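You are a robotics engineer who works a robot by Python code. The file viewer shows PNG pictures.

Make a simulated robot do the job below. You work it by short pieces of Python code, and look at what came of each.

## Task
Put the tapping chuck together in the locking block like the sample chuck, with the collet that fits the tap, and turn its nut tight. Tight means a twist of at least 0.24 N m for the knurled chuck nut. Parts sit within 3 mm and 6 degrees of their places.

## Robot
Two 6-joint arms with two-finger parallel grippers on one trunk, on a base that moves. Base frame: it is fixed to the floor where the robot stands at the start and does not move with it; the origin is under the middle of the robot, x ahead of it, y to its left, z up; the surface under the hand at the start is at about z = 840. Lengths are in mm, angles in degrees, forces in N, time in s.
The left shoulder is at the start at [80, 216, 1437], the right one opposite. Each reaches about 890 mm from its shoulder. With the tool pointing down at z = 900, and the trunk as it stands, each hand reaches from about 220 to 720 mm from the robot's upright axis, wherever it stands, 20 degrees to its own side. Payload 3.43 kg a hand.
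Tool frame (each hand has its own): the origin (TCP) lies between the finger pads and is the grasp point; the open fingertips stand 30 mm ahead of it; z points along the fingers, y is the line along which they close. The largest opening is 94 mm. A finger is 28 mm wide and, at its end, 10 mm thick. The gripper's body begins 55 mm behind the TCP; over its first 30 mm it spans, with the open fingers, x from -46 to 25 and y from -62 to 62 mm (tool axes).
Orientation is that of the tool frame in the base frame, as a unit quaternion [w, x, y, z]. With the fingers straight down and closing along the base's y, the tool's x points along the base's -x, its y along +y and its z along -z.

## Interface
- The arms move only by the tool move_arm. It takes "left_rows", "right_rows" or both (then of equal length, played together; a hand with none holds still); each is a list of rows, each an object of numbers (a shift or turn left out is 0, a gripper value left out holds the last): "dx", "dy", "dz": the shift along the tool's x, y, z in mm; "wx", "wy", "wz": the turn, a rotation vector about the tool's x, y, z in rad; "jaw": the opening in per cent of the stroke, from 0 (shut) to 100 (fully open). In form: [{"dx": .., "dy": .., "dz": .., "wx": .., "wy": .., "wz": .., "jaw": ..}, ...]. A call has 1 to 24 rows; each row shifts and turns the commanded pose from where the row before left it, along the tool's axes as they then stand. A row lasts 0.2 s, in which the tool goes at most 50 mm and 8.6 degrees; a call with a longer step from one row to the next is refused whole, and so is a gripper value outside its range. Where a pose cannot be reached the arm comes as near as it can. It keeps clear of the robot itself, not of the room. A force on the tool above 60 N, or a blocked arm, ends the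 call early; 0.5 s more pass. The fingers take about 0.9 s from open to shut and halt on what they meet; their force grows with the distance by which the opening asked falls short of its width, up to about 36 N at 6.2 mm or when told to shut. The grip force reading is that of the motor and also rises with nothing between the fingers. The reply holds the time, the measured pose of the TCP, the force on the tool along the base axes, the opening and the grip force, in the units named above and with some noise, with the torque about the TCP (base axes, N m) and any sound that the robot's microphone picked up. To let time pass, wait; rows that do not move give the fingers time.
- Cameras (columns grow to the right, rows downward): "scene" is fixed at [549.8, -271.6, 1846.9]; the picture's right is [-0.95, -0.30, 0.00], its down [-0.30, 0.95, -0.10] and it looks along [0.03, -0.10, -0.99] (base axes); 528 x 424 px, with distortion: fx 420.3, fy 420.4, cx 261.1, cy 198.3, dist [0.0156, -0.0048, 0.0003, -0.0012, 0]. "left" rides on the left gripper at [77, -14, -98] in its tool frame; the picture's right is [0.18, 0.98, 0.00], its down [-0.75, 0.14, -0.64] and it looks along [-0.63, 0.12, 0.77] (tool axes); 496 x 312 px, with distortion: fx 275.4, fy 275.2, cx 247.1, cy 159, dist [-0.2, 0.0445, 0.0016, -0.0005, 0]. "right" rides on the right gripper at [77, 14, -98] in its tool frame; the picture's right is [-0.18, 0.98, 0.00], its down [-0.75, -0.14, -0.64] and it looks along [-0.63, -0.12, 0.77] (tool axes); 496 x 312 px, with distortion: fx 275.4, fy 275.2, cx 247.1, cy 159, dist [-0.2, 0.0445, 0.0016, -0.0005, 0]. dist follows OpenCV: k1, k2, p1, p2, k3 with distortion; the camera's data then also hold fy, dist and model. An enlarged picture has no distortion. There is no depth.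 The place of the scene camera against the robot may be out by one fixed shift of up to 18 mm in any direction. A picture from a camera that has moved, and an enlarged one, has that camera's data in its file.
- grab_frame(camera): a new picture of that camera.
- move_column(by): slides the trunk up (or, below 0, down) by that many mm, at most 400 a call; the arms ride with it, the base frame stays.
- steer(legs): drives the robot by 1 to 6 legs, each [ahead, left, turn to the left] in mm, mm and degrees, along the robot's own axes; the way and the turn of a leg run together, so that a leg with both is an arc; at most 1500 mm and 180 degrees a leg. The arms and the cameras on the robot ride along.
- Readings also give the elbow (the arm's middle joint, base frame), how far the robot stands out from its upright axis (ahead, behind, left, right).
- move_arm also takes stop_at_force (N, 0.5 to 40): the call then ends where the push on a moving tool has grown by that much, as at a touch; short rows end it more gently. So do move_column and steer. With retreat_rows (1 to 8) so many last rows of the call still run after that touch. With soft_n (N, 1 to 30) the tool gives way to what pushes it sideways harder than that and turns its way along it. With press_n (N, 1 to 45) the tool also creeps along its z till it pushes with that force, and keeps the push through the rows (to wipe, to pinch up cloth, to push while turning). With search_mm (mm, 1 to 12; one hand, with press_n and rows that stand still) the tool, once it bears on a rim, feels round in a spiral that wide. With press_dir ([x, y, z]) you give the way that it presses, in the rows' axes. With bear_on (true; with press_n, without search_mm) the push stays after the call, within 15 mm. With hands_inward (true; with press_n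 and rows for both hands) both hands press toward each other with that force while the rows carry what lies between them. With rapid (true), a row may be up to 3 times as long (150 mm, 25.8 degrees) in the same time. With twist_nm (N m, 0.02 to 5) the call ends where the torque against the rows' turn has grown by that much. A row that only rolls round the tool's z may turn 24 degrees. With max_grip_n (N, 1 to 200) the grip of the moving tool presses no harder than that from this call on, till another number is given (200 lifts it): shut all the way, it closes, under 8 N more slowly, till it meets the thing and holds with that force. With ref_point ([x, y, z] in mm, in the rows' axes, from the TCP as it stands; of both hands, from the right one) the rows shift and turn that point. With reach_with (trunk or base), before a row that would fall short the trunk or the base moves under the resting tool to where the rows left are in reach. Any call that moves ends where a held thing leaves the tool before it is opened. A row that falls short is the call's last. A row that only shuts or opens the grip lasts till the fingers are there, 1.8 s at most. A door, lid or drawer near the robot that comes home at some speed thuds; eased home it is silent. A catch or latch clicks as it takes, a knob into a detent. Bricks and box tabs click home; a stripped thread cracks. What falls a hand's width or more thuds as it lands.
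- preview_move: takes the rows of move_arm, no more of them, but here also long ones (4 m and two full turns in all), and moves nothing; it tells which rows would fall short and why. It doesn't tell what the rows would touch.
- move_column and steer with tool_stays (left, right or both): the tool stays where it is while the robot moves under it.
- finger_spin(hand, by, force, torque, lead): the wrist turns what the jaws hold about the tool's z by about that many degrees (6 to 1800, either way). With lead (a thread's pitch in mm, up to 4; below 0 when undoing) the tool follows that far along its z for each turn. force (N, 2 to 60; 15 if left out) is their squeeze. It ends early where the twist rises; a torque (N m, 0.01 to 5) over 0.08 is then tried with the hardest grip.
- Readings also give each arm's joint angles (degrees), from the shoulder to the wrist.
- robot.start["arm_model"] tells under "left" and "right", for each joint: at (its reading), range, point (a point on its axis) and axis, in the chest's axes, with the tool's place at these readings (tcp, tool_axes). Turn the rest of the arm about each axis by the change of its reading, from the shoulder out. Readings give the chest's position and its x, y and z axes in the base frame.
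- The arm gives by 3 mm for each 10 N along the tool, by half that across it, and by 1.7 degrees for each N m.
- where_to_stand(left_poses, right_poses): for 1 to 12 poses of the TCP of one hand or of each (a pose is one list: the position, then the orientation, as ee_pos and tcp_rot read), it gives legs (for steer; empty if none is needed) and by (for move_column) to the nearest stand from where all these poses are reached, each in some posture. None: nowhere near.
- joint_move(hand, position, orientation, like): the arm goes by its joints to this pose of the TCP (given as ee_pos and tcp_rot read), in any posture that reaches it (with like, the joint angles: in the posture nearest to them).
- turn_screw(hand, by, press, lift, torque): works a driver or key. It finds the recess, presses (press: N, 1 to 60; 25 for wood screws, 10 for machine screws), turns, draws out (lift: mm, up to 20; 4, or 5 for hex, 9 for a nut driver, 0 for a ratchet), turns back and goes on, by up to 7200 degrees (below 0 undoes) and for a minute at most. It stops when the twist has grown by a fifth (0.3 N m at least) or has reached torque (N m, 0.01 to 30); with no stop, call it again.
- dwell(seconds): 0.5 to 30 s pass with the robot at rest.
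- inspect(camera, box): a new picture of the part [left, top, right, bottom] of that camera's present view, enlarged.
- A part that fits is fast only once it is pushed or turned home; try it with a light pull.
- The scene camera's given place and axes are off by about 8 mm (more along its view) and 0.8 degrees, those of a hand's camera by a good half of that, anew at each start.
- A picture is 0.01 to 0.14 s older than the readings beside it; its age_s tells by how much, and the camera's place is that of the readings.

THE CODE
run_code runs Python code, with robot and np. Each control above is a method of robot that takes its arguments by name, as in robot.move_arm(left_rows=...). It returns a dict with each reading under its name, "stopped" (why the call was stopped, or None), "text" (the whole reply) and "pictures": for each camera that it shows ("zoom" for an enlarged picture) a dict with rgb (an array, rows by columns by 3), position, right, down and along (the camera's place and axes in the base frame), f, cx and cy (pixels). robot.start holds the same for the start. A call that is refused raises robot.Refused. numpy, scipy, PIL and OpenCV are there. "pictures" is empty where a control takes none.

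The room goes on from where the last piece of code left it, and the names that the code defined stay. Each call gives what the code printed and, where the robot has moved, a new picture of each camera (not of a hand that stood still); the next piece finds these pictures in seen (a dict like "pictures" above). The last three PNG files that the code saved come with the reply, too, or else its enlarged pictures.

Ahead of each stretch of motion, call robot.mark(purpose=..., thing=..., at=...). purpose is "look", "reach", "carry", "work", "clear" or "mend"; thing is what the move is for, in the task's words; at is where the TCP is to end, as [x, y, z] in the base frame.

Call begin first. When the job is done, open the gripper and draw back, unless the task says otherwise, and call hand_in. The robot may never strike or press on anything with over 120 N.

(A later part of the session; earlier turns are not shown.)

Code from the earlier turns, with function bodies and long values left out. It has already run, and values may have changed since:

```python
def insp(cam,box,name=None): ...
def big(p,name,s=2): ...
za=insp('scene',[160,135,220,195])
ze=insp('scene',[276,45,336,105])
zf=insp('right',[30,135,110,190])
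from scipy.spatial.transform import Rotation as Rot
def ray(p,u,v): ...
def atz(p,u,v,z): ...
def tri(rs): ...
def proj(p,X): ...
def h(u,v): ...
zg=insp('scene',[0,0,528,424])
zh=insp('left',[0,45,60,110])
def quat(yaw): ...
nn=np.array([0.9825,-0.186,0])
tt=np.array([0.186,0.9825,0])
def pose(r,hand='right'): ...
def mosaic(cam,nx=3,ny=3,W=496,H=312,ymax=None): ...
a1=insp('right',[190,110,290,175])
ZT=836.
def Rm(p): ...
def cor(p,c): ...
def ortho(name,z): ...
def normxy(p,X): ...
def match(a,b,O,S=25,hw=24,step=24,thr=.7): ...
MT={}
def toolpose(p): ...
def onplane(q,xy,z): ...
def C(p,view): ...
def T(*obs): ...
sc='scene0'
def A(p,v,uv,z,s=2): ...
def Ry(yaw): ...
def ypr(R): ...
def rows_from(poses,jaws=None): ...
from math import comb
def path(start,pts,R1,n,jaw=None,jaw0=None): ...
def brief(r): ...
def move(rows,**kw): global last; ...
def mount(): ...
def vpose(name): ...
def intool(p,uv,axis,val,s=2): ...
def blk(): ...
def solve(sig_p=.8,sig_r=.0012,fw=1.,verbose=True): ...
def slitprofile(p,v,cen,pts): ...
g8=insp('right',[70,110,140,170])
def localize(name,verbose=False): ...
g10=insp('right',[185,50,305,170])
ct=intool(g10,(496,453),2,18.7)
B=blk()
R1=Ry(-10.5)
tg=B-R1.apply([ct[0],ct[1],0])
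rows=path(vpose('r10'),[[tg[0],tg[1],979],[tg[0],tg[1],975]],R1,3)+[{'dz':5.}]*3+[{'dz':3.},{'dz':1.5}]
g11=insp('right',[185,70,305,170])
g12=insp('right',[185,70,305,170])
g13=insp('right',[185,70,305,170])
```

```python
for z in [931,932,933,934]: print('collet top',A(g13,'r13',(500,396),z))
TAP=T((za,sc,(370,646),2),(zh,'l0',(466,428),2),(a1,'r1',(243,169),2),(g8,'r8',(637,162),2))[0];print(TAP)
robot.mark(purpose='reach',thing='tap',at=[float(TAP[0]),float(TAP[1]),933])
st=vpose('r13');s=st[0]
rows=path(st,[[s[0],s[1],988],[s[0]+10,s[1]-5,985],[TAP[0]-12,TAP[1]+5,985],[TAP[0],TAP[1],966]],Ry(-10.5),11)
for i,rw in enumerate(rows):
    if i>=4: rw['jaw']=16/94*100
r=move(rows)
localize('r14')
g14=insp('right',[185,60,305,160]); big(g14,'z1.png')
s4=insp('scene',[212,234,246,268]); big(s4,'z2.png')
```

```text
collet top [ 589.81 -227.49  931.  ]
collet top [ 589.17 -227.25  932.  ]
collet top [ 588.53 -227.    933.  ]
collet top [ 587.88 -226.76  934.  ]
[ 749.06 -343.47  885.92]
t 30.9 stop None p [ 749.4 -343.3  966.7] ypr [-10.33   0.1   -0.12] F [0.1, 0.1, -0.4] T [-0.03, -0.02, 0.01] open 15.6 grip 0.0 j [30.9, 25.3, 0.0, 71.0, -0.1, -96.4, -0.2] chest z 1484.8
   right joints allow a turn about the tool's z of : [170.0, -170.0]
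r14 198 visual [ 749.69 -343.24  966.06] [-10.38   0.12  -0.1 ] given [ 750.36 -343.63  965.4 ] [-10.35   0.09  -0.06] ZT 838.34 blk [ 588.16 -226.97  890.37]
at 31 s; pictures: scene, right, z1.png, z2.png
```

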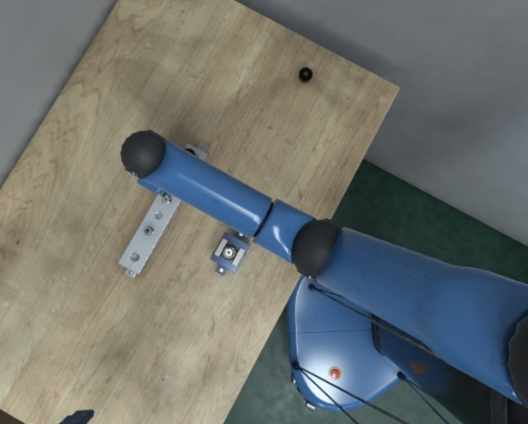

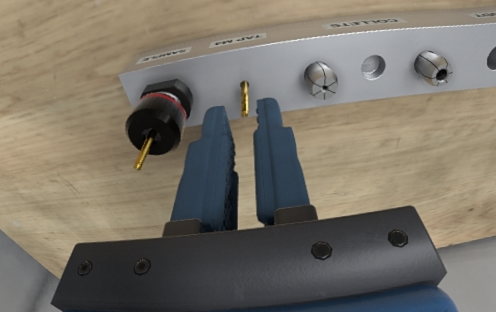

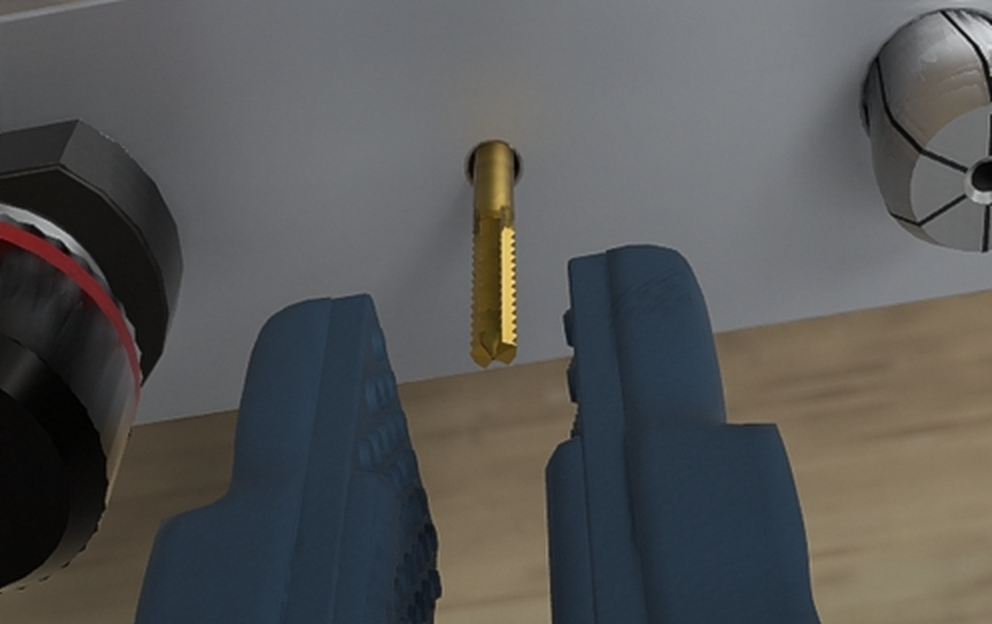

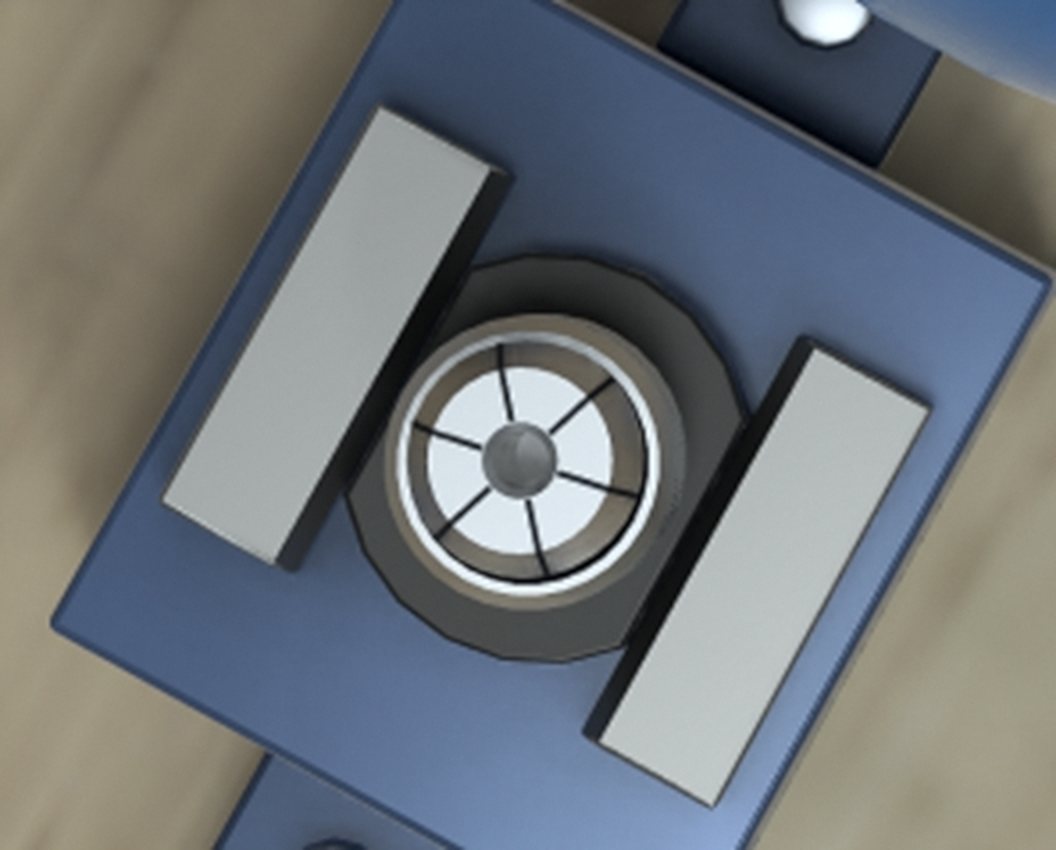

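```python
def bore(): return T((s4,sc,(520,460),2),(g13,'r13',(500,396),2))
print('bore',bore())
print('rim',T((s4,sc,(528,462),2),(g10,'r10',(490,247),2)))
TAP,e=T((za,sc,(370,646),2),(zh,'l0',(466,428),2),(a1,'r1',(243,169),2),(g8,'r8',(637,162),2),(g14,'r14',(494,166),2));print(TAP,e)
TIP,e=T((zh,'l0',(281,530),2),(a1,'r1',(201,450),2),(g8,'r8',(365,549),2),(g14,'r14',(493,359),2));print(TIP,e)
rows=path(vpose('r14'),[[TAP[0],TAP[1],933.3]],Ry(-10.4),5)+[{'jaw':0}]
r=move(rows)
localize('r15')
g15=insp('right',[195,70,295,160]); big(g15,'z1.png')
```

```text
bore (array([ 588.09, -227.04,  933.57]), [0.15, 0.15])
rim (array([ 587.92, -226.77,  923.4 ]), [0.04, 0.04])
[ 749.11 -343.56  885.9 ] [0.08, 0.18, 0.13, 0.01, 0.02]
[ 749.24 -343.55  927.02] [0.14, 0.17, 0.12, 0.2]
t 32.8 stop None p [ 747.  -341.9  933.1] ypr [-10.44  -0.33   0.15] F [-0.3, -0.3, -0.3] T [-0.03, 0.02, 0.02] open 2.9 grip 36.1 j [31.0, 25.1, 0.0, 65.5, 0.1, -90.3, -0.3] chest z 1484.8
   right joints allow a turn about the tool's z of : [170.0, -170.0]
r15 126 visual [ 748.03 -342.98  933.09] [-10.39  -0.3    0.1 ] given [ 747.81 -343.71  933.42] [-10.37  -0.26   0.14] ZT 838.47 blk [ 588.07 -227.    890.51]
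at 33 s; pictures: scene, right, z1.png
```

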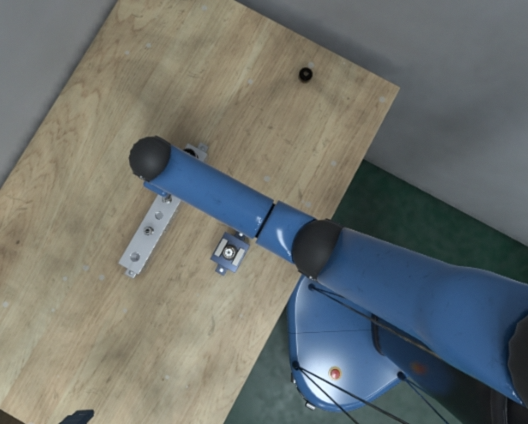

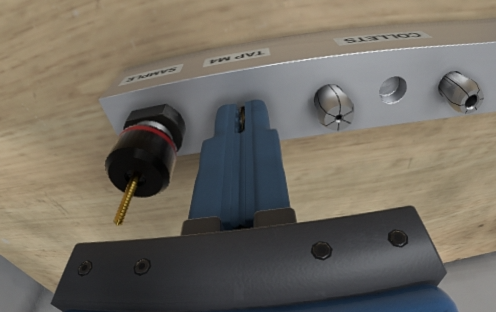

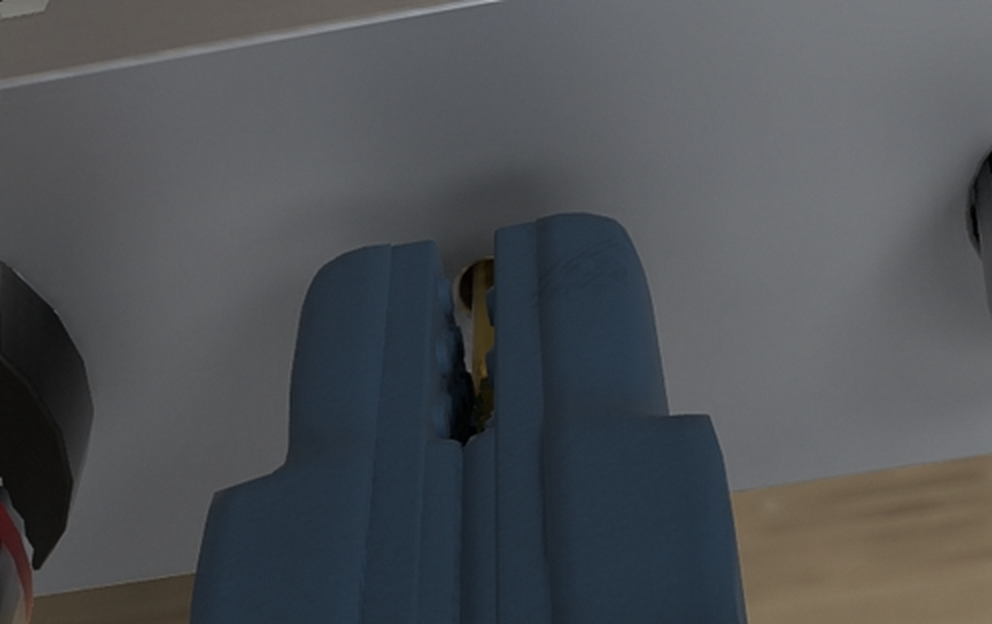

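```python
def curve(start,segs,R1,n,jawfn=None,rot_span=(0,1)):
    p0,R0=start;pts=[np.array(p0,float)]
    for sg in segs:
        P=np.array([pts[-1]]+list(sg),float);k=len(P)-1
        for s in np.linspace(0,1,60)[1:]: pts.append(sum(comb(k,j)*s**j*(1-s)**(k-j)*P[j] for j in range(k+1)))
    pts=np.array(pts);L=np.r_[0,np.cumsum(np.linalg.norm(np.diff(pts,axis=0),axis=1))]
    w=(R0.inv()*R1).as_rotvec();poses=[];jaws=[]
    for i in range(n+1):
        u=i/n;s=u*u*(3-2*u);sr=np.clip((s-rot_span[0])/(rot_span[1]-rot_span[0]),0,1)
        poses.append((np.array([np.interp(s*L[-1],L,pts[:,a]) for a in range(3)]),R0*Rot.from_rotvec(w*sr)))
        j=jawfn(s) if jawfn else None;jaws.append(None if j is None else j/94*100)
    return rows_from(poses,jaws)
st=vpose('r15');s=st[0]
TAP=T((za,sc,(370,646),2),(zh,'l0',(466,428),2),(a1,'r1',(243,169),2),(g8,'r8',(637,162),2),(g14,'r14',(494,166),2))[0]
th=st[1].inv().apply(TAP-s);te=st[1].inv().apply(TAP+[0,0,-22]-s);print('tap in tool',th,te)
Bo=bore()[0];R1=Ry(-10.4);tg=Bo-R1.apply([te[0],0,0])
robot.mark(purpose='carry',thing='tap',at=[float(tg[0]),float(tg[1]),973])
rows=curve(st,[[[s[0],s[1],s[2]+34]],[[s[0],s[1],1015],[tg[0]+60,tg[1]-40,1022],[tg[0],tg[1],1009]]],R1,14)
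pv=robot.preview_move(right_rows=rows)['text'];print(pv)
if pv.startswith('every'):
    r=move(rows)
    localize('r16')
    g16=insp('right',[205,60,285,130]); big(g16,'z1.png')
```

```text
tap in tool [-0.83 -0.58 47.05] [-0.71 -0.62 69.05]
every row is in reach
t 36.0 stop None p [ 586.7 -227.7 1010.5] ypr [-10.44  -0.01  -0.11] F [1.3, 0.2, -0.9] T [-0.01, 0.0, -0.01] open 2.9 grip 35.9 j [16.6, -0.7, 0.0, 114.2, -0.1, -113.5, 14.1] chest z 1484.8
   right joints allow a turn about the tool's z of : [150.0, -180.0]
r16 340 visual [ 588.8  -227.67 1009.05] [-10.37   0.02  -0.1 ] given [ 588.84 -228.77 1008.39] [-10.32   0.1   -0.12] ZT 838.57 blk [ 588.05 -227.09  890.58]
at 36 s; pictures: scene, right, z1.png
```

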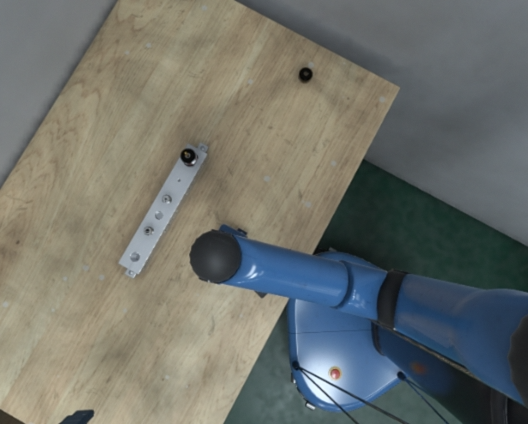

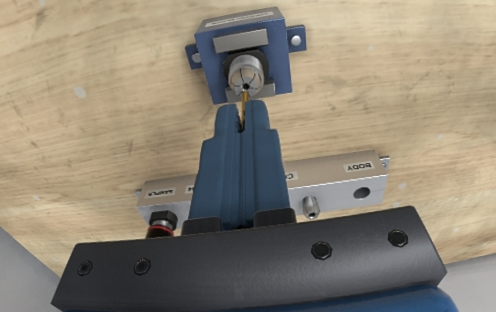

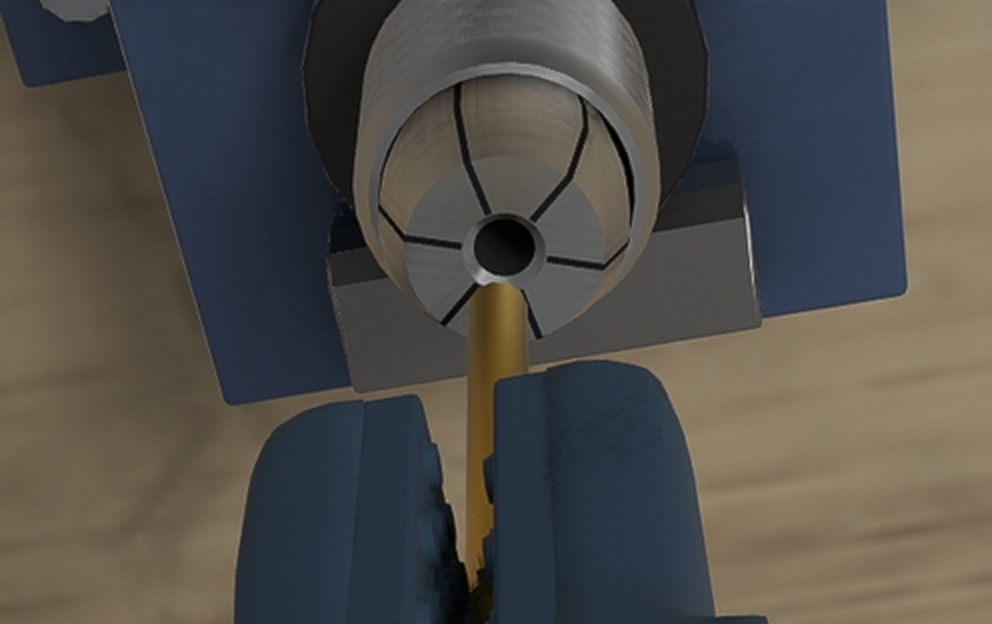

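```python
st=vpose('r16')
Bo,e=T((s4,sc,(520,460),2),(g13,'r13',(500,396),2),(g16,'r16',(504,250),2));print(Bo,e)
bt=intool(g16,(504,250),2,st[0][2]-Bo[2]);print('bore in tool',bt,st[1].inv().apply(Bo-st[0]))
im=g16['rgb'].astype(float);yel=im[...,0]-im[...,2]
for v in [155,165,175,183]:
    row=yel[v,220:280];thr=14;idx=np.where(row>thr)[0];u0,u1=idx[0]+220-.5,idx[-1]+220+.5
    print(v,u0,u1,intool(g16,((u0+u1)/2,v),0,-.75,s=1))
print('front edge',intool(g16,(498,281),0,-.75+2.2))
t,M=mount()
def pt(p,X):
    d=M.T@(np.array(X)-t);return np.array([p['f']*d[0]/d[2]+p['cx'],p['f']*d[1]/d[2]+p['cy']])*2+.5
for z in [35,47,60,69]: print(z,pt(g16,[-.75,0,z]),pt(g16,[-.75+.4,-2.21,z]),pt(g16,[-.75-.4,2.21,z]))
print('before lift left edge',pt(g15,[-.75+.4,-2.21,44]),pt(g15,[-.75+.4,-2.21,33]))
g17=insp('right',[228,76,264,106]); big(g17,'z1.png')
```

```text
[ 588.02 -227.09  933.74] [0.24, 0.08, 0.15]
bore in tool [ 0.81  0.71 75.31] [ 0.85  0.56 75.31]
155 233.5 263.5 [-0.75 -0.12 68.48]
165 233.5 263.5 [-0.75 -0.13 65.24]
175 233.5 264.5 [-0.75 -0.06 62.06]
183 232.5 275.5 [-0.75  0.67 59.34]
front edge [ 1.45  0.34 68.82]
35 [500.6  547.94] [465.98 548.19] [535.22 547.7 ]
47 [499.97 454.05] [467.32 454.27] [532.62 453.82]
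60 [499.37 363.71] [468.62 363.91] [530.12 363.5 ]
69 [498.99 307.08] [469.43 307.28] [528.55 306.89]
before lift left edge [473.21 305.22] [472.21 374.86]
at 36 s; pictures: z1.png
```

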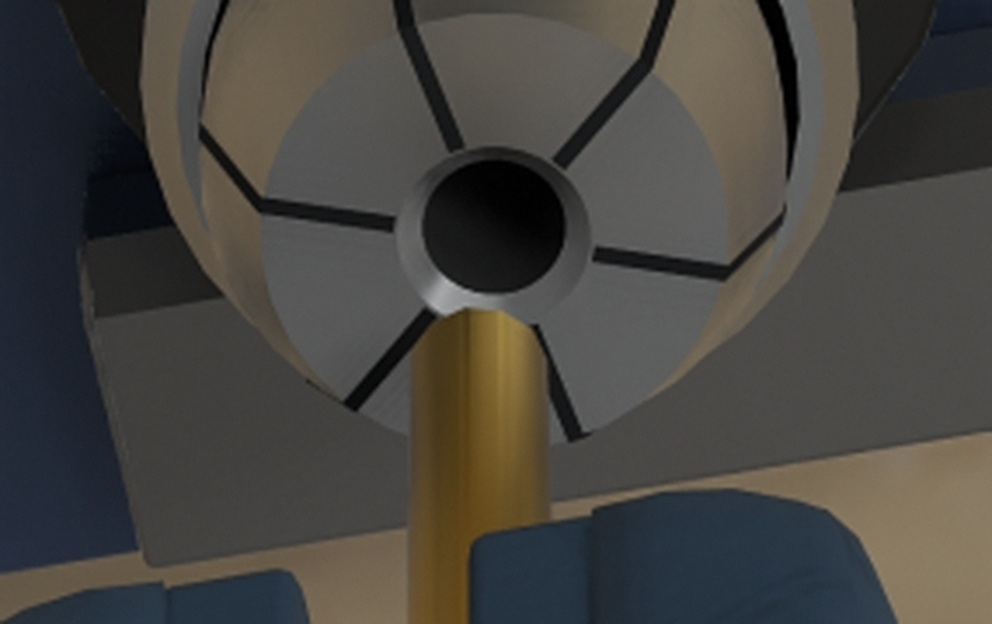

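```python
r=move([{'dx':1.2,'dy':.6,'dz':2.},{'dx':.4,'dy':.2,'dz':1.8}],stop_at_force=3)
st=localize('r17')
g17=insp('right',[228,76,264,106]); big(g17,'z1.png')
Bo,e=T((s4,sc,(520,460),2),(g13,'r13',(500,396),2),(g16,'r16',(504,250),2))
bt=st[1].inv().apply(Bo-st[0]);print('bore in tool',bt,pt(g17,bt),pt(g17,[-.75,-.1,69]))
```

```text
t 36.9 stop None p [ 586.3 -226.  1005.8] ypr [-10.44  -0.01  -0.11] F [0.1, 0.0, -0.5] T [0.03, -0.01, 0.02] open 2.9 grip 35.5 j [16.3, -1.1, 0.0, 114.0, -0.1, -112.9, 14.4] chest z 1484.8
   right joints allow a turn about the tool's z of : [150.0, -180.0]
r17 334 visual [ 587.12 -226.11 1005.48] [-10.37   0.02  -0.1 ] given [ 587.19 -225.85 1005.63] [-10.31   0.07  -0.1 ] ZT 838.58 blk [ 588.07 -227.08  890.59]
bore in tool [-1.1  -0.67 71.74] [463.83 341.3 ] [479.   367.07]
at 37 s; pictures: scene, right, z1.png
```

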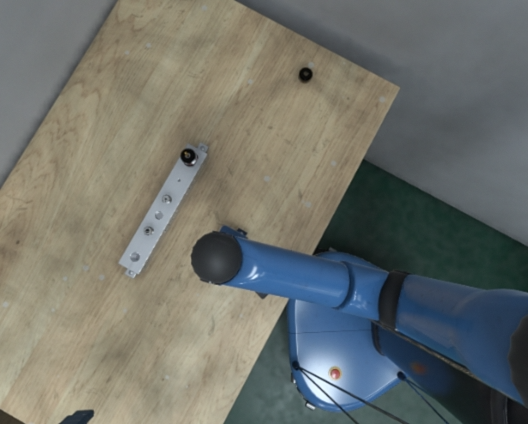

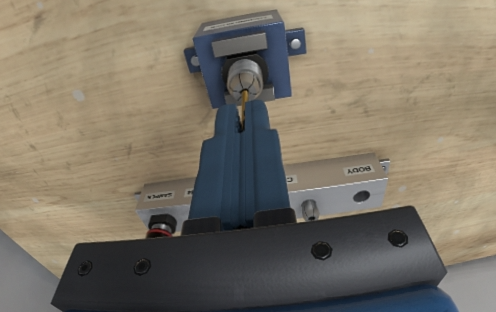

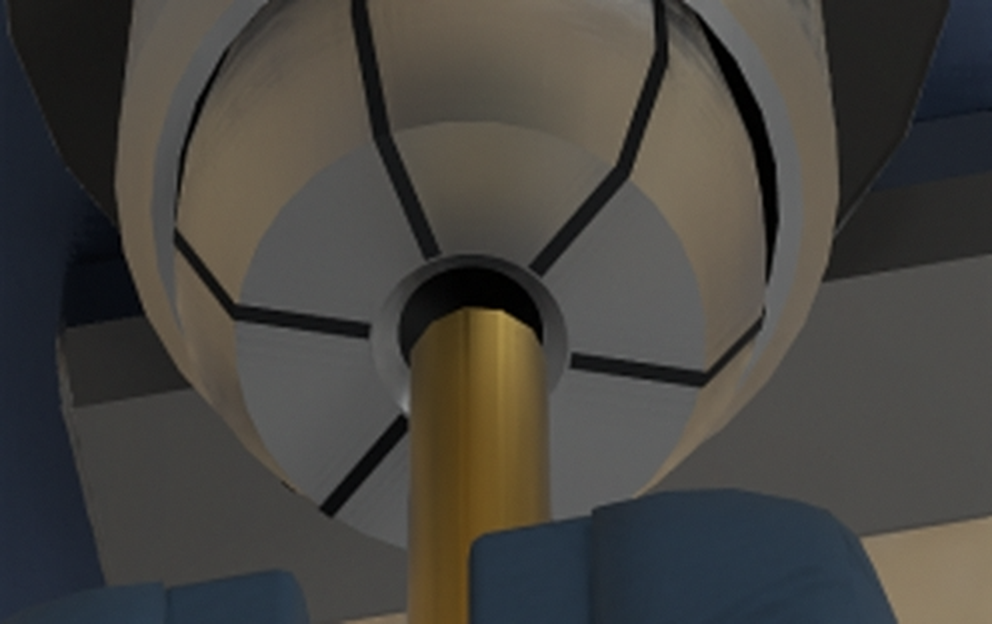

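```python
rows=[{'dx':-.35,'dy':-.25,'dz':1.5},{'dz':1.5},{'dz':1.5},{'dz':2.},{'dz':3.}]+[{'dz':4.}]*5+[{'dz':2.},{'dz':1.2},{'dz':1.}]
r=move(rows,stop_at_force=5)
st=localize('r18')
g18=insp('right',[195,70,295,160]); big(g18,'z1.png')
```

```text
t 39.8 stop None p [ 586.5 -225.2  972.8] ypr [-10.33  -0.01  -0.11] F [-0.4, -0.9, 0.2] T [0.0, 0.01, -0.02] open 2.9 grip 36.1 j [16.3, -2.3, 0.0, 109.1, -0.1, -106.8, 14.4] chest z 1484.8
   right joints allow a turn about the tool's z of : [150.0, -180.0]
r18 283 visual [ 587.42 -226.51  972.24] [-10.37   0.07  -0.1 ] given [ 587.12 -227.54  972.86] [-10.43   0.13  -0.14] ZT 838.67 blk [ 588.04 -227.15  890.68]
at 40 s; pictures: scene, right, z1.png
```

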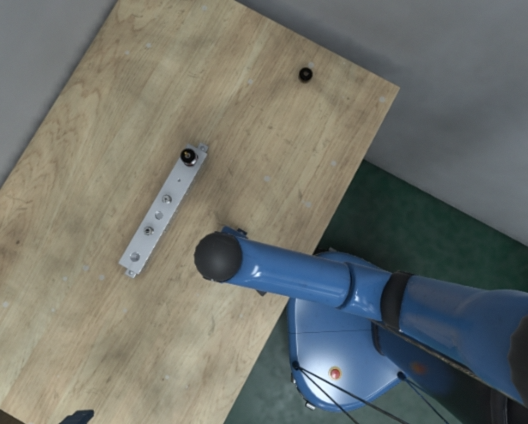

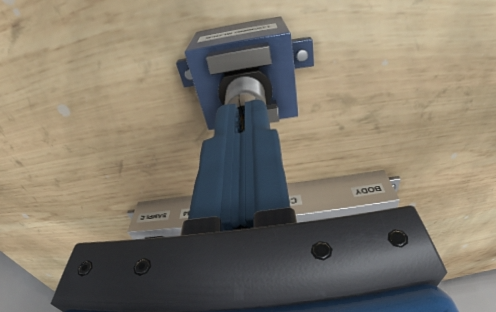

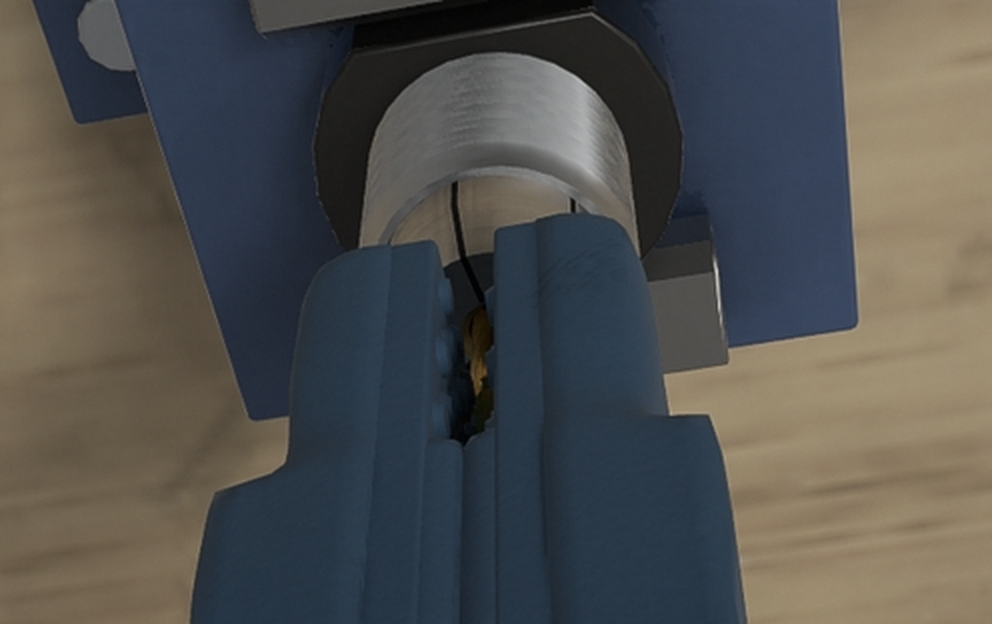

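```python
robot.mark(purpose='work',thing='tap',at=[587.4,-226.5,971.5])
r=move([{'dz':.8},{'dz':.8},{},{}],stop_at_force=5)
for uv in [(745,340),(1056,495)]:
    X=A(zg,sc,uv,0);print('wall',X,X@nn,X@tt)
for uv in [(799,176),(470,0)]:
    X=A(zg,sc,uv,ZT);print('table edge',X,X@nn,X@tt)
NUT,e=T((ze,sc,(528,403),2),(zf,'r0',(446,380),2));print(NUT,e,NUT@tt)
st=localize('r19')
```

```text
t 40.7 stop None p [ 585.8 -226.5  970.8] ypr [-10.33  -0.01  -0.11] F [-0.4, -0.1, 2.5] T [-0.02, 0.02, -0.03] open 2.9 grip 35.5 j [16.3, -2.3, 0.0, 108.8, -0.1, -106.5, 14.4] chest z 1484.8
   left_mean force : [-0.43, -0.03, -0.1]
   right_mean force : [0.33, 0.1, 2.32]
   right joints allow a turn about the tool's z of : [150.0, -180.0]
wall [ 153.01 -729.86   -0.  ] 286.0848950734608 -688.6247924730726
wall [-584.05 -612.87    0.  ] -459.8396160458348 -710.7783664882215
table edge [ 323.04 -731.33  838.67] 453.4122951692767 -658.4420101845549
table edge [ 774.58 -821.08  838.67] 913.7493117822431 -662.6367361340037
[ 550.42 -683.75  863.25] [0.08, 0.08] -569.4067013146896
r19 273 visual [ 587.55 -226.44  970.55] [-10.37   0.01  -0.11] given [ 587.34 -226.72  969.26] [-10.36  -0.09  -0.14] ZT 838.61 blk [ 588.02 -227.17  890.62]
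at 41 s; pictures: scene, 302_zoom.png, 303_zoom.png, 304_zoom.png
```

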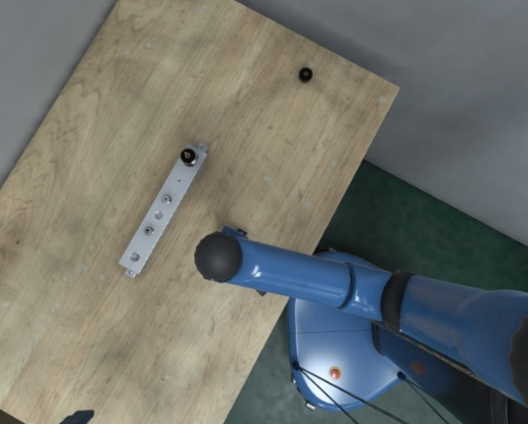

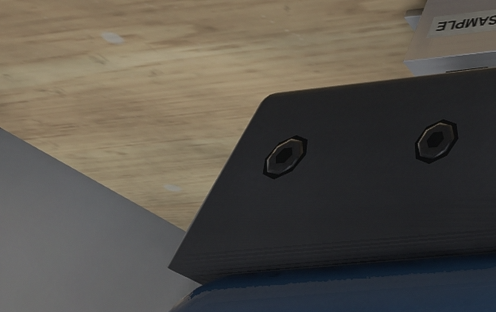

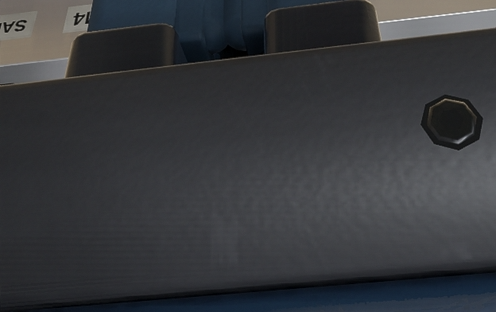

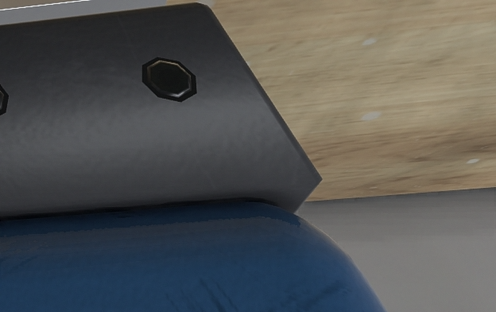

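```python
MT.pop(('r18','scene0'),None)
s=st[0]
rows=curve((s-[0,0,.7],st[1]),[[[s[0],s[1],1000]],[[s[0],s[1],1012],[s[0]-2,s[1]-15,1012],[s[0]-4,s[1]-45,1010]],[[560,-560,985],[NUT[0],NUT[1],960],[NUT[0],NUT[1],905]]],Ry(-10.5),17,jawfn=lambda u:None if u<.12 else 48)
pv=robot.preview_move(right_rows=rows+[{'dz':32}])['text'];print(pv, max(np.linalg.norm([w['dx'],w['dy'],w['dz']]) for w in rows))
print(np.array([[w['dx'],w['dy'],w['dz']] for w in rows[:6]]))
```

```text
every row is in reach 46.205123051833404
[[  0.    -0.01  -5.23]
 [  0.    -0.03 -14.83]
 [ -0.5   -7.56 -19.45]
 [ -2.83 -29.92  -1.05]
 [ -3.67 -35.64   3.02]
 [ -4.03 -40.06   3.8 ]]
at 41 s; pictures: scene
```

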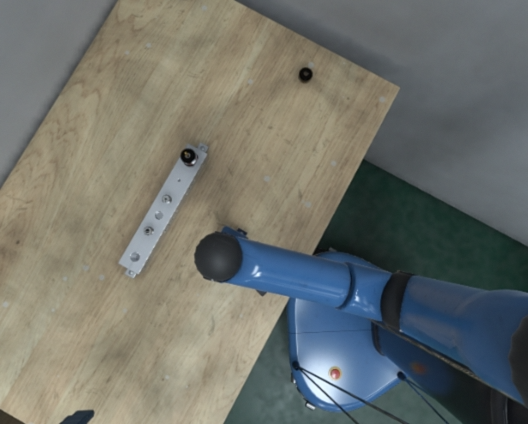

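```python
robot.mark(purpose='clear',thing='tap',at=[587.5,-226.4,971])
r=move([{'jaw':16/94*100}])
robot.mark(purpose='reach',thing='knurled chuck nut',at=[float(NUT[0]),float(NUT[1]),874])
R1=Ry(-10.5);p0=s-[0,0,.7]
pts=[p0,p0+[0,0,6],p0+[0,0,20],p0+[0,0,35],p0+[-1,-8,41]]
fr=np.cumsum([20,32,41,45,46,46,46,45,41,35,26,15,7,2,0]);fr=fr/fr[-1]
zs=[1011,1010,1007,1002,996,989,981,972,962,951,939,927,916,908,905]
a=pts[-1].copy()
for f_,z in zip(fr,zs): pts.append(np.r_[a[:2]+(NUT[:2]-a[:2])*f_,z])
poses=[(p,st[1] if i<5 else R1) for i,p in enumerate(pts)]
rows=rows_from(poses,[48/94*100]*len(pts))
r=move(rows)
st=localize('r20')
g20=insp('right',[170,60,330,170]); big(g20,'z1.png')
s5=insp('scene',[212,234,246,268]); big(s5,'z2.png')
```

```text
t 41.5 stop None p [ 586.6 -226.2  969.4] ypr [-10.33  -0.01  -0.11] F [-0.3, 0.3, -0.3] T [-0.01, -0.02, 0.0] open 16.0 grip 0.0 j [16.3, -2.3, 0.0, 108.5, -0.1, -106.3, 14.4] chest z 1484.7
   left_mean force : [0.01, 0.04, -0.48]
   right_mean force : [0.04, 0.3, 2.03]
   right joints allow a turn about the tool's z of : [150.0, -180.0]
t 45.6 stop None p [ 548.3 -683.4  904.9] ypr [-10.33   0.1   -0.12] F [0.5, -0.3, -0.5] T [-0.01, 0.0, 0.01] open 47.9 grip 0.1 j [75.8, 30.8, 0.0, 51.0, -0.1, -81.8, -45.1] chest z 1484.8
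   right joints allow a turn about the tool's z of : [210.0, -120.0]
r20 73 visual [ 548.58 -683.69  905.17] [-10.38   0.16  -0.06] given [ 547.97 -684.72  904.31] [-10.47   0.09  -0.15] ZT 838.38 blk [ 587.87 -227.11  890.48]
at 46 s; pictures: scene, right, z1.png, z2.png
```

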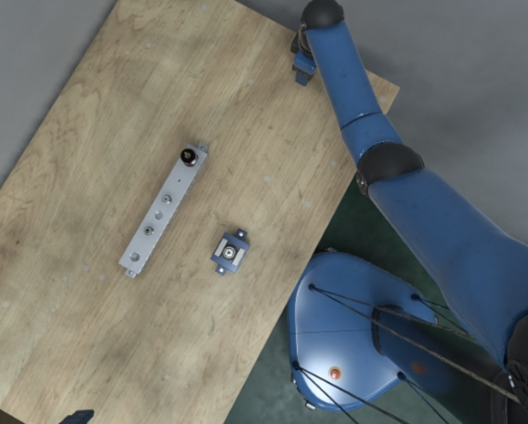

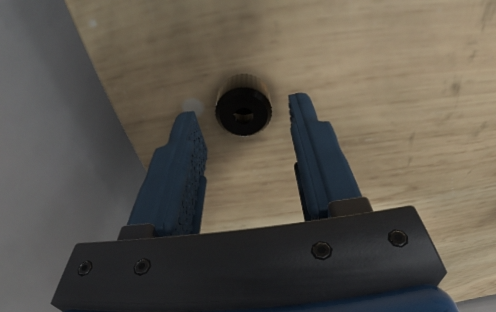

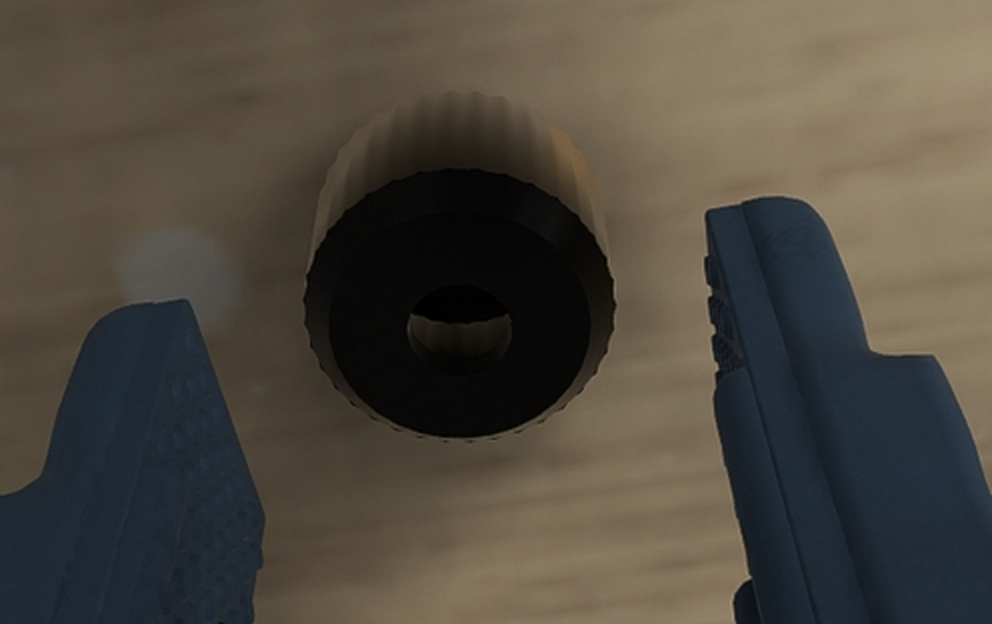

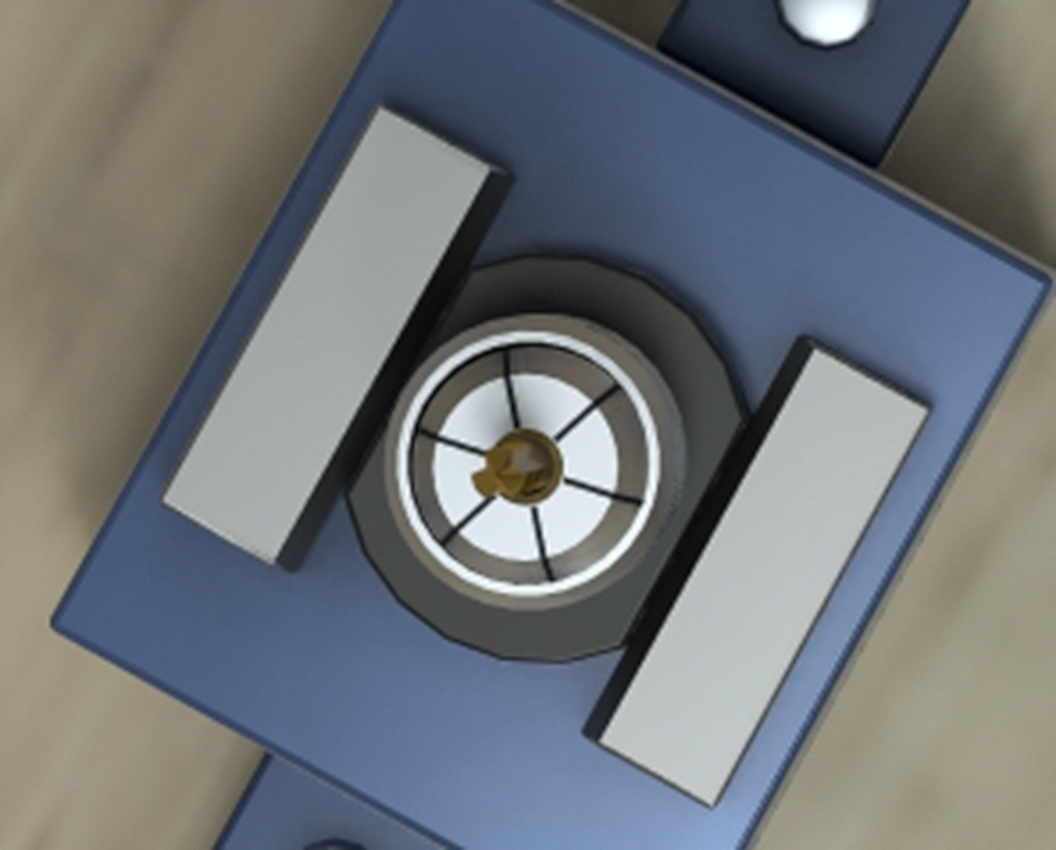

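```python
NUT,e=T((ze,sc,(528,403),2),(zf,'r0',(446,380),2),(g20,'r20',(460,329),2));print(NUT,e)
N2=A(g20,'r20',(460,329),NUT[2]);print(N2)
rows=path(st,[[N2[0],N2[1],875]],Ry(-10.5),5,jaw=42,jaw0=48)+[{'jaw':0}]
r=move(rows)
st=localize('r21')
g21=insp('right',[175,85,315,180]); big(g21,'z1.png')
```

```text
[ 550.03 -684.95  862.45] [0.36, 0.19, 0.33]
[ 549.97 -685.27  862.45]
t 47.8 stop None p [ 550.2 -685.3  874.8] ypr [-10.9   -0.33   0.15] F [0.4, 1.0, 2.0] T [-0.02, -0.04, 0.0] open 32.8 grip 36.1 j [75.9, 34.2, 0.0, 39.5, 0.4, -73.5, -44.8] chest z 1484.8
   right joints allow a turn about the tool's z of : [210.0, -120.0]
r21 42 visual [ 550.84 -684.65  875.06] [-10.87  -0.26   0.14] given [ 550.37 -685.27  875.03] [-10.87  -0.27   0.13] ZT 838.35 blk [ 587.8  -227.11  890.47]
at 48 s; pictures: scene, right, z1.png
```

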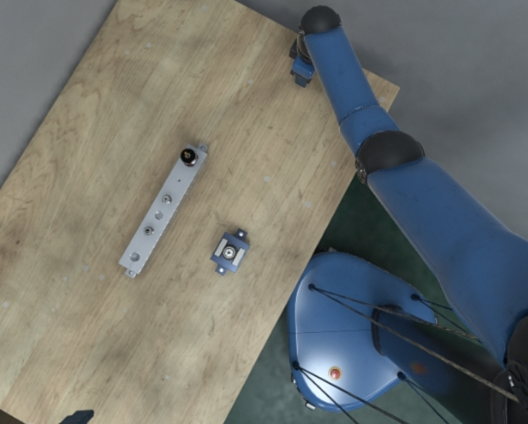

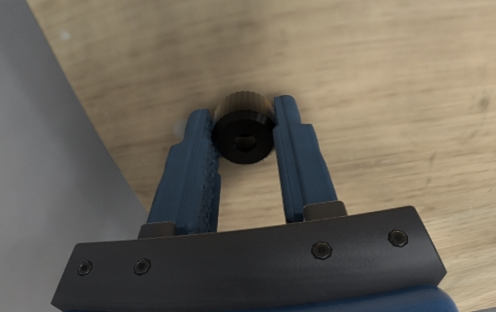

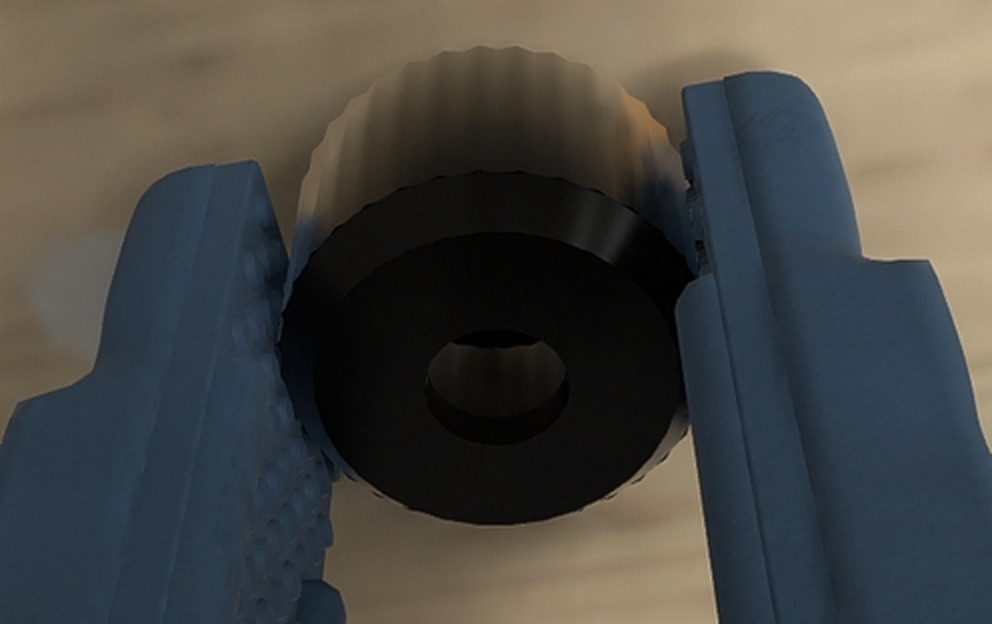

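```python
nt=intool(g21,(497,385),2,12.4);print('nut top in tool',nt,'hole d',np.linalg.norm(intool(g21,(425,385),2,12.4)-intool(g21,(569,385),2,12.4)),'bottom front',intool(g21,(497,45),2,36.7))
def rim(): return T((s4,sc,(528,462),2),(g10,'r10',(490,247),2))[0]
RM=rim();R1=Ry(-10.5);tg=RM-R1.apply([nt[0],nt[1],0]);print(RM,tg)
robot.mark(purpose='carry',thing='knurled chuck nut',at=[float(tg[0]),float(tg[1]),958])
s=st[0]
rows=curve(st,[[[s[0],s[1],950],[560,-560,1010],[582,-290,1014]],[[586,-245,1014.5],[tg[0],tg[1],1015],[tg[0],tg[1],1008]]],R1,18)
pv=robot.preview_move(right_rows=rows)['text'];print(pv)
if pv.startswith('every'):
    r=move(rows)
    st=localize('r22')
    g22=insp('right',[175,55,315,175]); big(g22,'z1.png')
```

```text
nut top in tool [ 1.09  0.03 12.4 ] hole d 10.959532188040734 bottom front [16.88  3.09 36.7 ]
[ 587.53 -226.9   923.58] [ 588.6  -227.12  923.58]
every row is in reach
t 51.8 stop None p [ 587.  -225.8 1008. ] ypr [-10.33   0.35   0.08] F [0.5, -0.2, -0.1] T [0.04, 0.02, 0.03] open 32.8 grip 35.5 j [16.4, -0.8, 0.0, 113.8, 0.1, -113.3, 14.4] chest z 1484.8
   right joints allow a turn about the tool's z of : [150.0, -180.0]
r22 325 visual [ 588.23 -226.51 1006.19] [-10.42   0.33   0.01] given [ 587.88 -227.63 1007.14] [-10.49   0.34  -0.01] ZT 838.44 blk [ 587.75 -227.17  890.57]
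at 52 s; pictures: scene, right, z1.png
```

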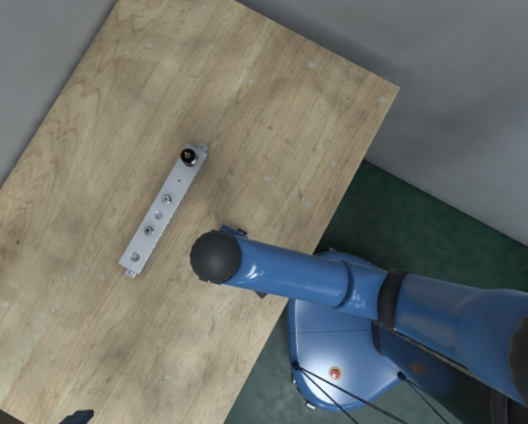

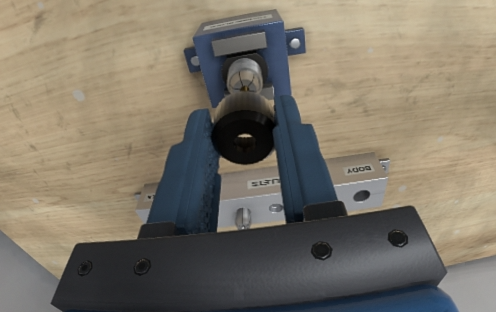

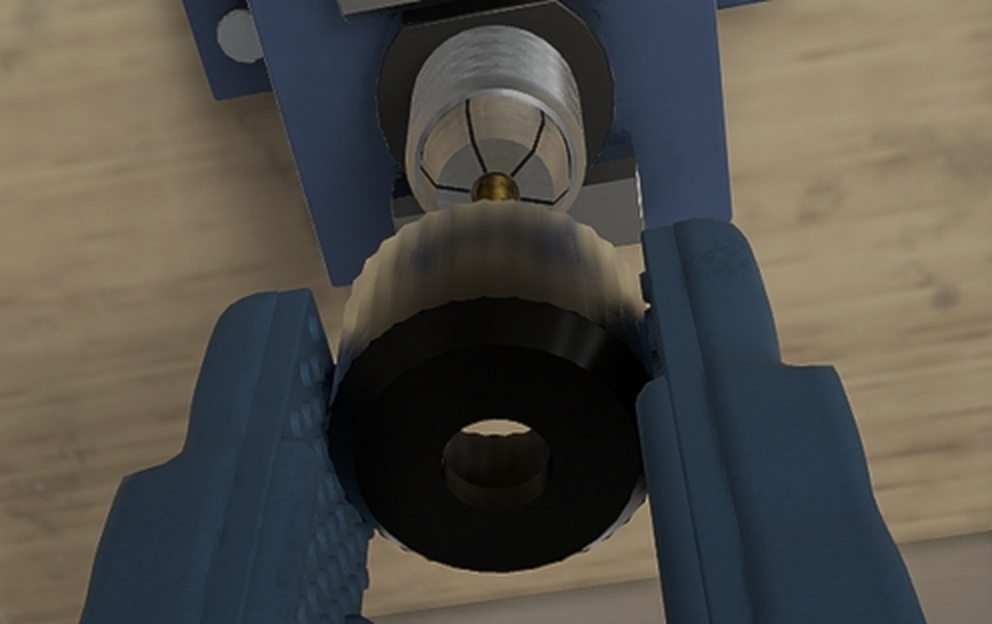

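```python
print(intool(g22,(497,463),2,12.4))
RM=rim();R1=Ry(-10.5);tg=RM-R1.apply([.8,0,0]);print(tg)
rows=path(st,[[tg[0],tg[1],1000],[tg[0],tg[1],995]],R1,3)+[{'dz':5.}]*6+[{'dz':3.}]+[{'dz':1.5}]*7
r=move(rows,stop_at_force=5)
st=localize('r23')
g23=insp('right',[175,75,315,215]); big(g23,'z1.png')
print('nut centre',st[0]+st[1].apply([.8,0,30]),rim())
```

```text
[ 1.05  0.02 12.4 ]
[ 588.28 -227.11  923.67]
t 55.9 stop stopped in row 17 (right hand): the force on the tool changed by as much as was asked; the commanded pose now lies on the row's line, as far along as the tool got p [ 589.  -227.2  956.1] ypr [-10.44  -0.11   0.01] F [-0.5, 2.7, 0.2] T [0.09, 0.07, -0.03] open 32.8 grip 35.9 j [16.7, -2.4, 0.0, 106.3, 0.1, -103.8, 14.1] chest z 1484.8
   right joints allow a turn about the tool's z of : [150.0, -180.0]
   stopped in row 17 (right hand) : the force on the tool changed by as much as was asked; the commanded pose now lies on the row's line, as far along as the tool got
r23 239 visual [ 589.33 -227.56  955.46] [-10.39   0.01   0.08] given [ 589.73 -228.41  955.57] [-10.42  -0.07   0.09] ZT 838.53 blk [ 587.74 -227.21  890.65]
nut centre [ 588.55 -227.37  925.46] [ 587.47 -227.    923.76]
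at 56 s; pictures: scene, right, z1.png
```

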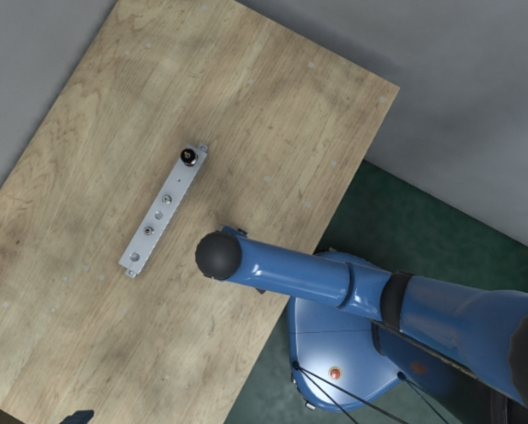

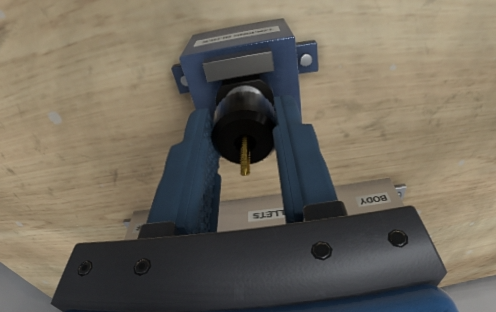

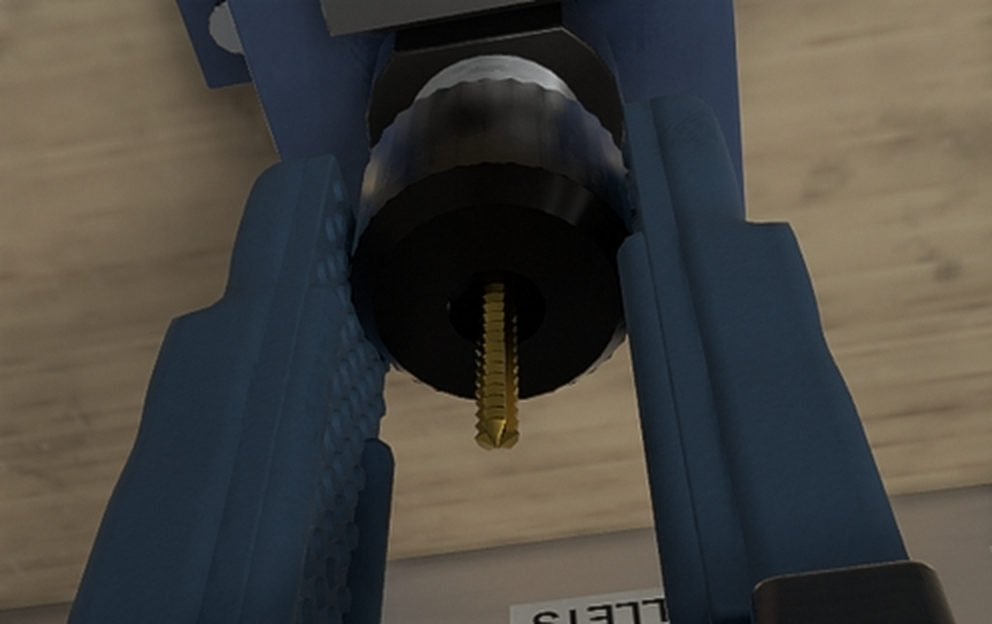

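```python
robot.mark(purpose='work',thing='knurled chuck nut',at=[587.9,-227.1,950.4])
rows=[{'wz':float(np.radians(a))} for a in [10,20,22,22,22,22,14,8]]
rows[0].update(dx=.4,dy=.4)
r=move(rows,press_n=5,twist_nm=.15,ref_point=[1.0,0,0])
st=localize('r24')
g24=insp('right',[175,75,315,215]); big(g24,'z1.png')
print('nut centre',st[0]+st[1].apply([1.,0,12.4]),rim())
```

```text
t 58.1 stop None p [ 586.2 -227.8  955.1] ypr [-150.57    0.      0.  ] F [2.1, 1.3, 6.0] T [-0.05, 0.06, -0.01] open 32.8 grip 36.3 j [16.6, -2.6, 0.0, 106.3, 0.0, -103.8, 154.3] chest z 1484.8
   right joints allow a turn about the tool's z of : [10.0, -320.0]
r24 122 visual [ 587.32 -227.97  954.91] [-150.5     0.     -0.01] given [ 586.6  -229.46  955.35] [-150.46   -0.12    0.05] ZT 838.93 blk [ 587.51 -227.28  891.04]
nut centre [ 588.19 -227.48  942.51] [ 587.24 -227.07  924.14]
at 58 s; pictures: scene, right, z1.png
```

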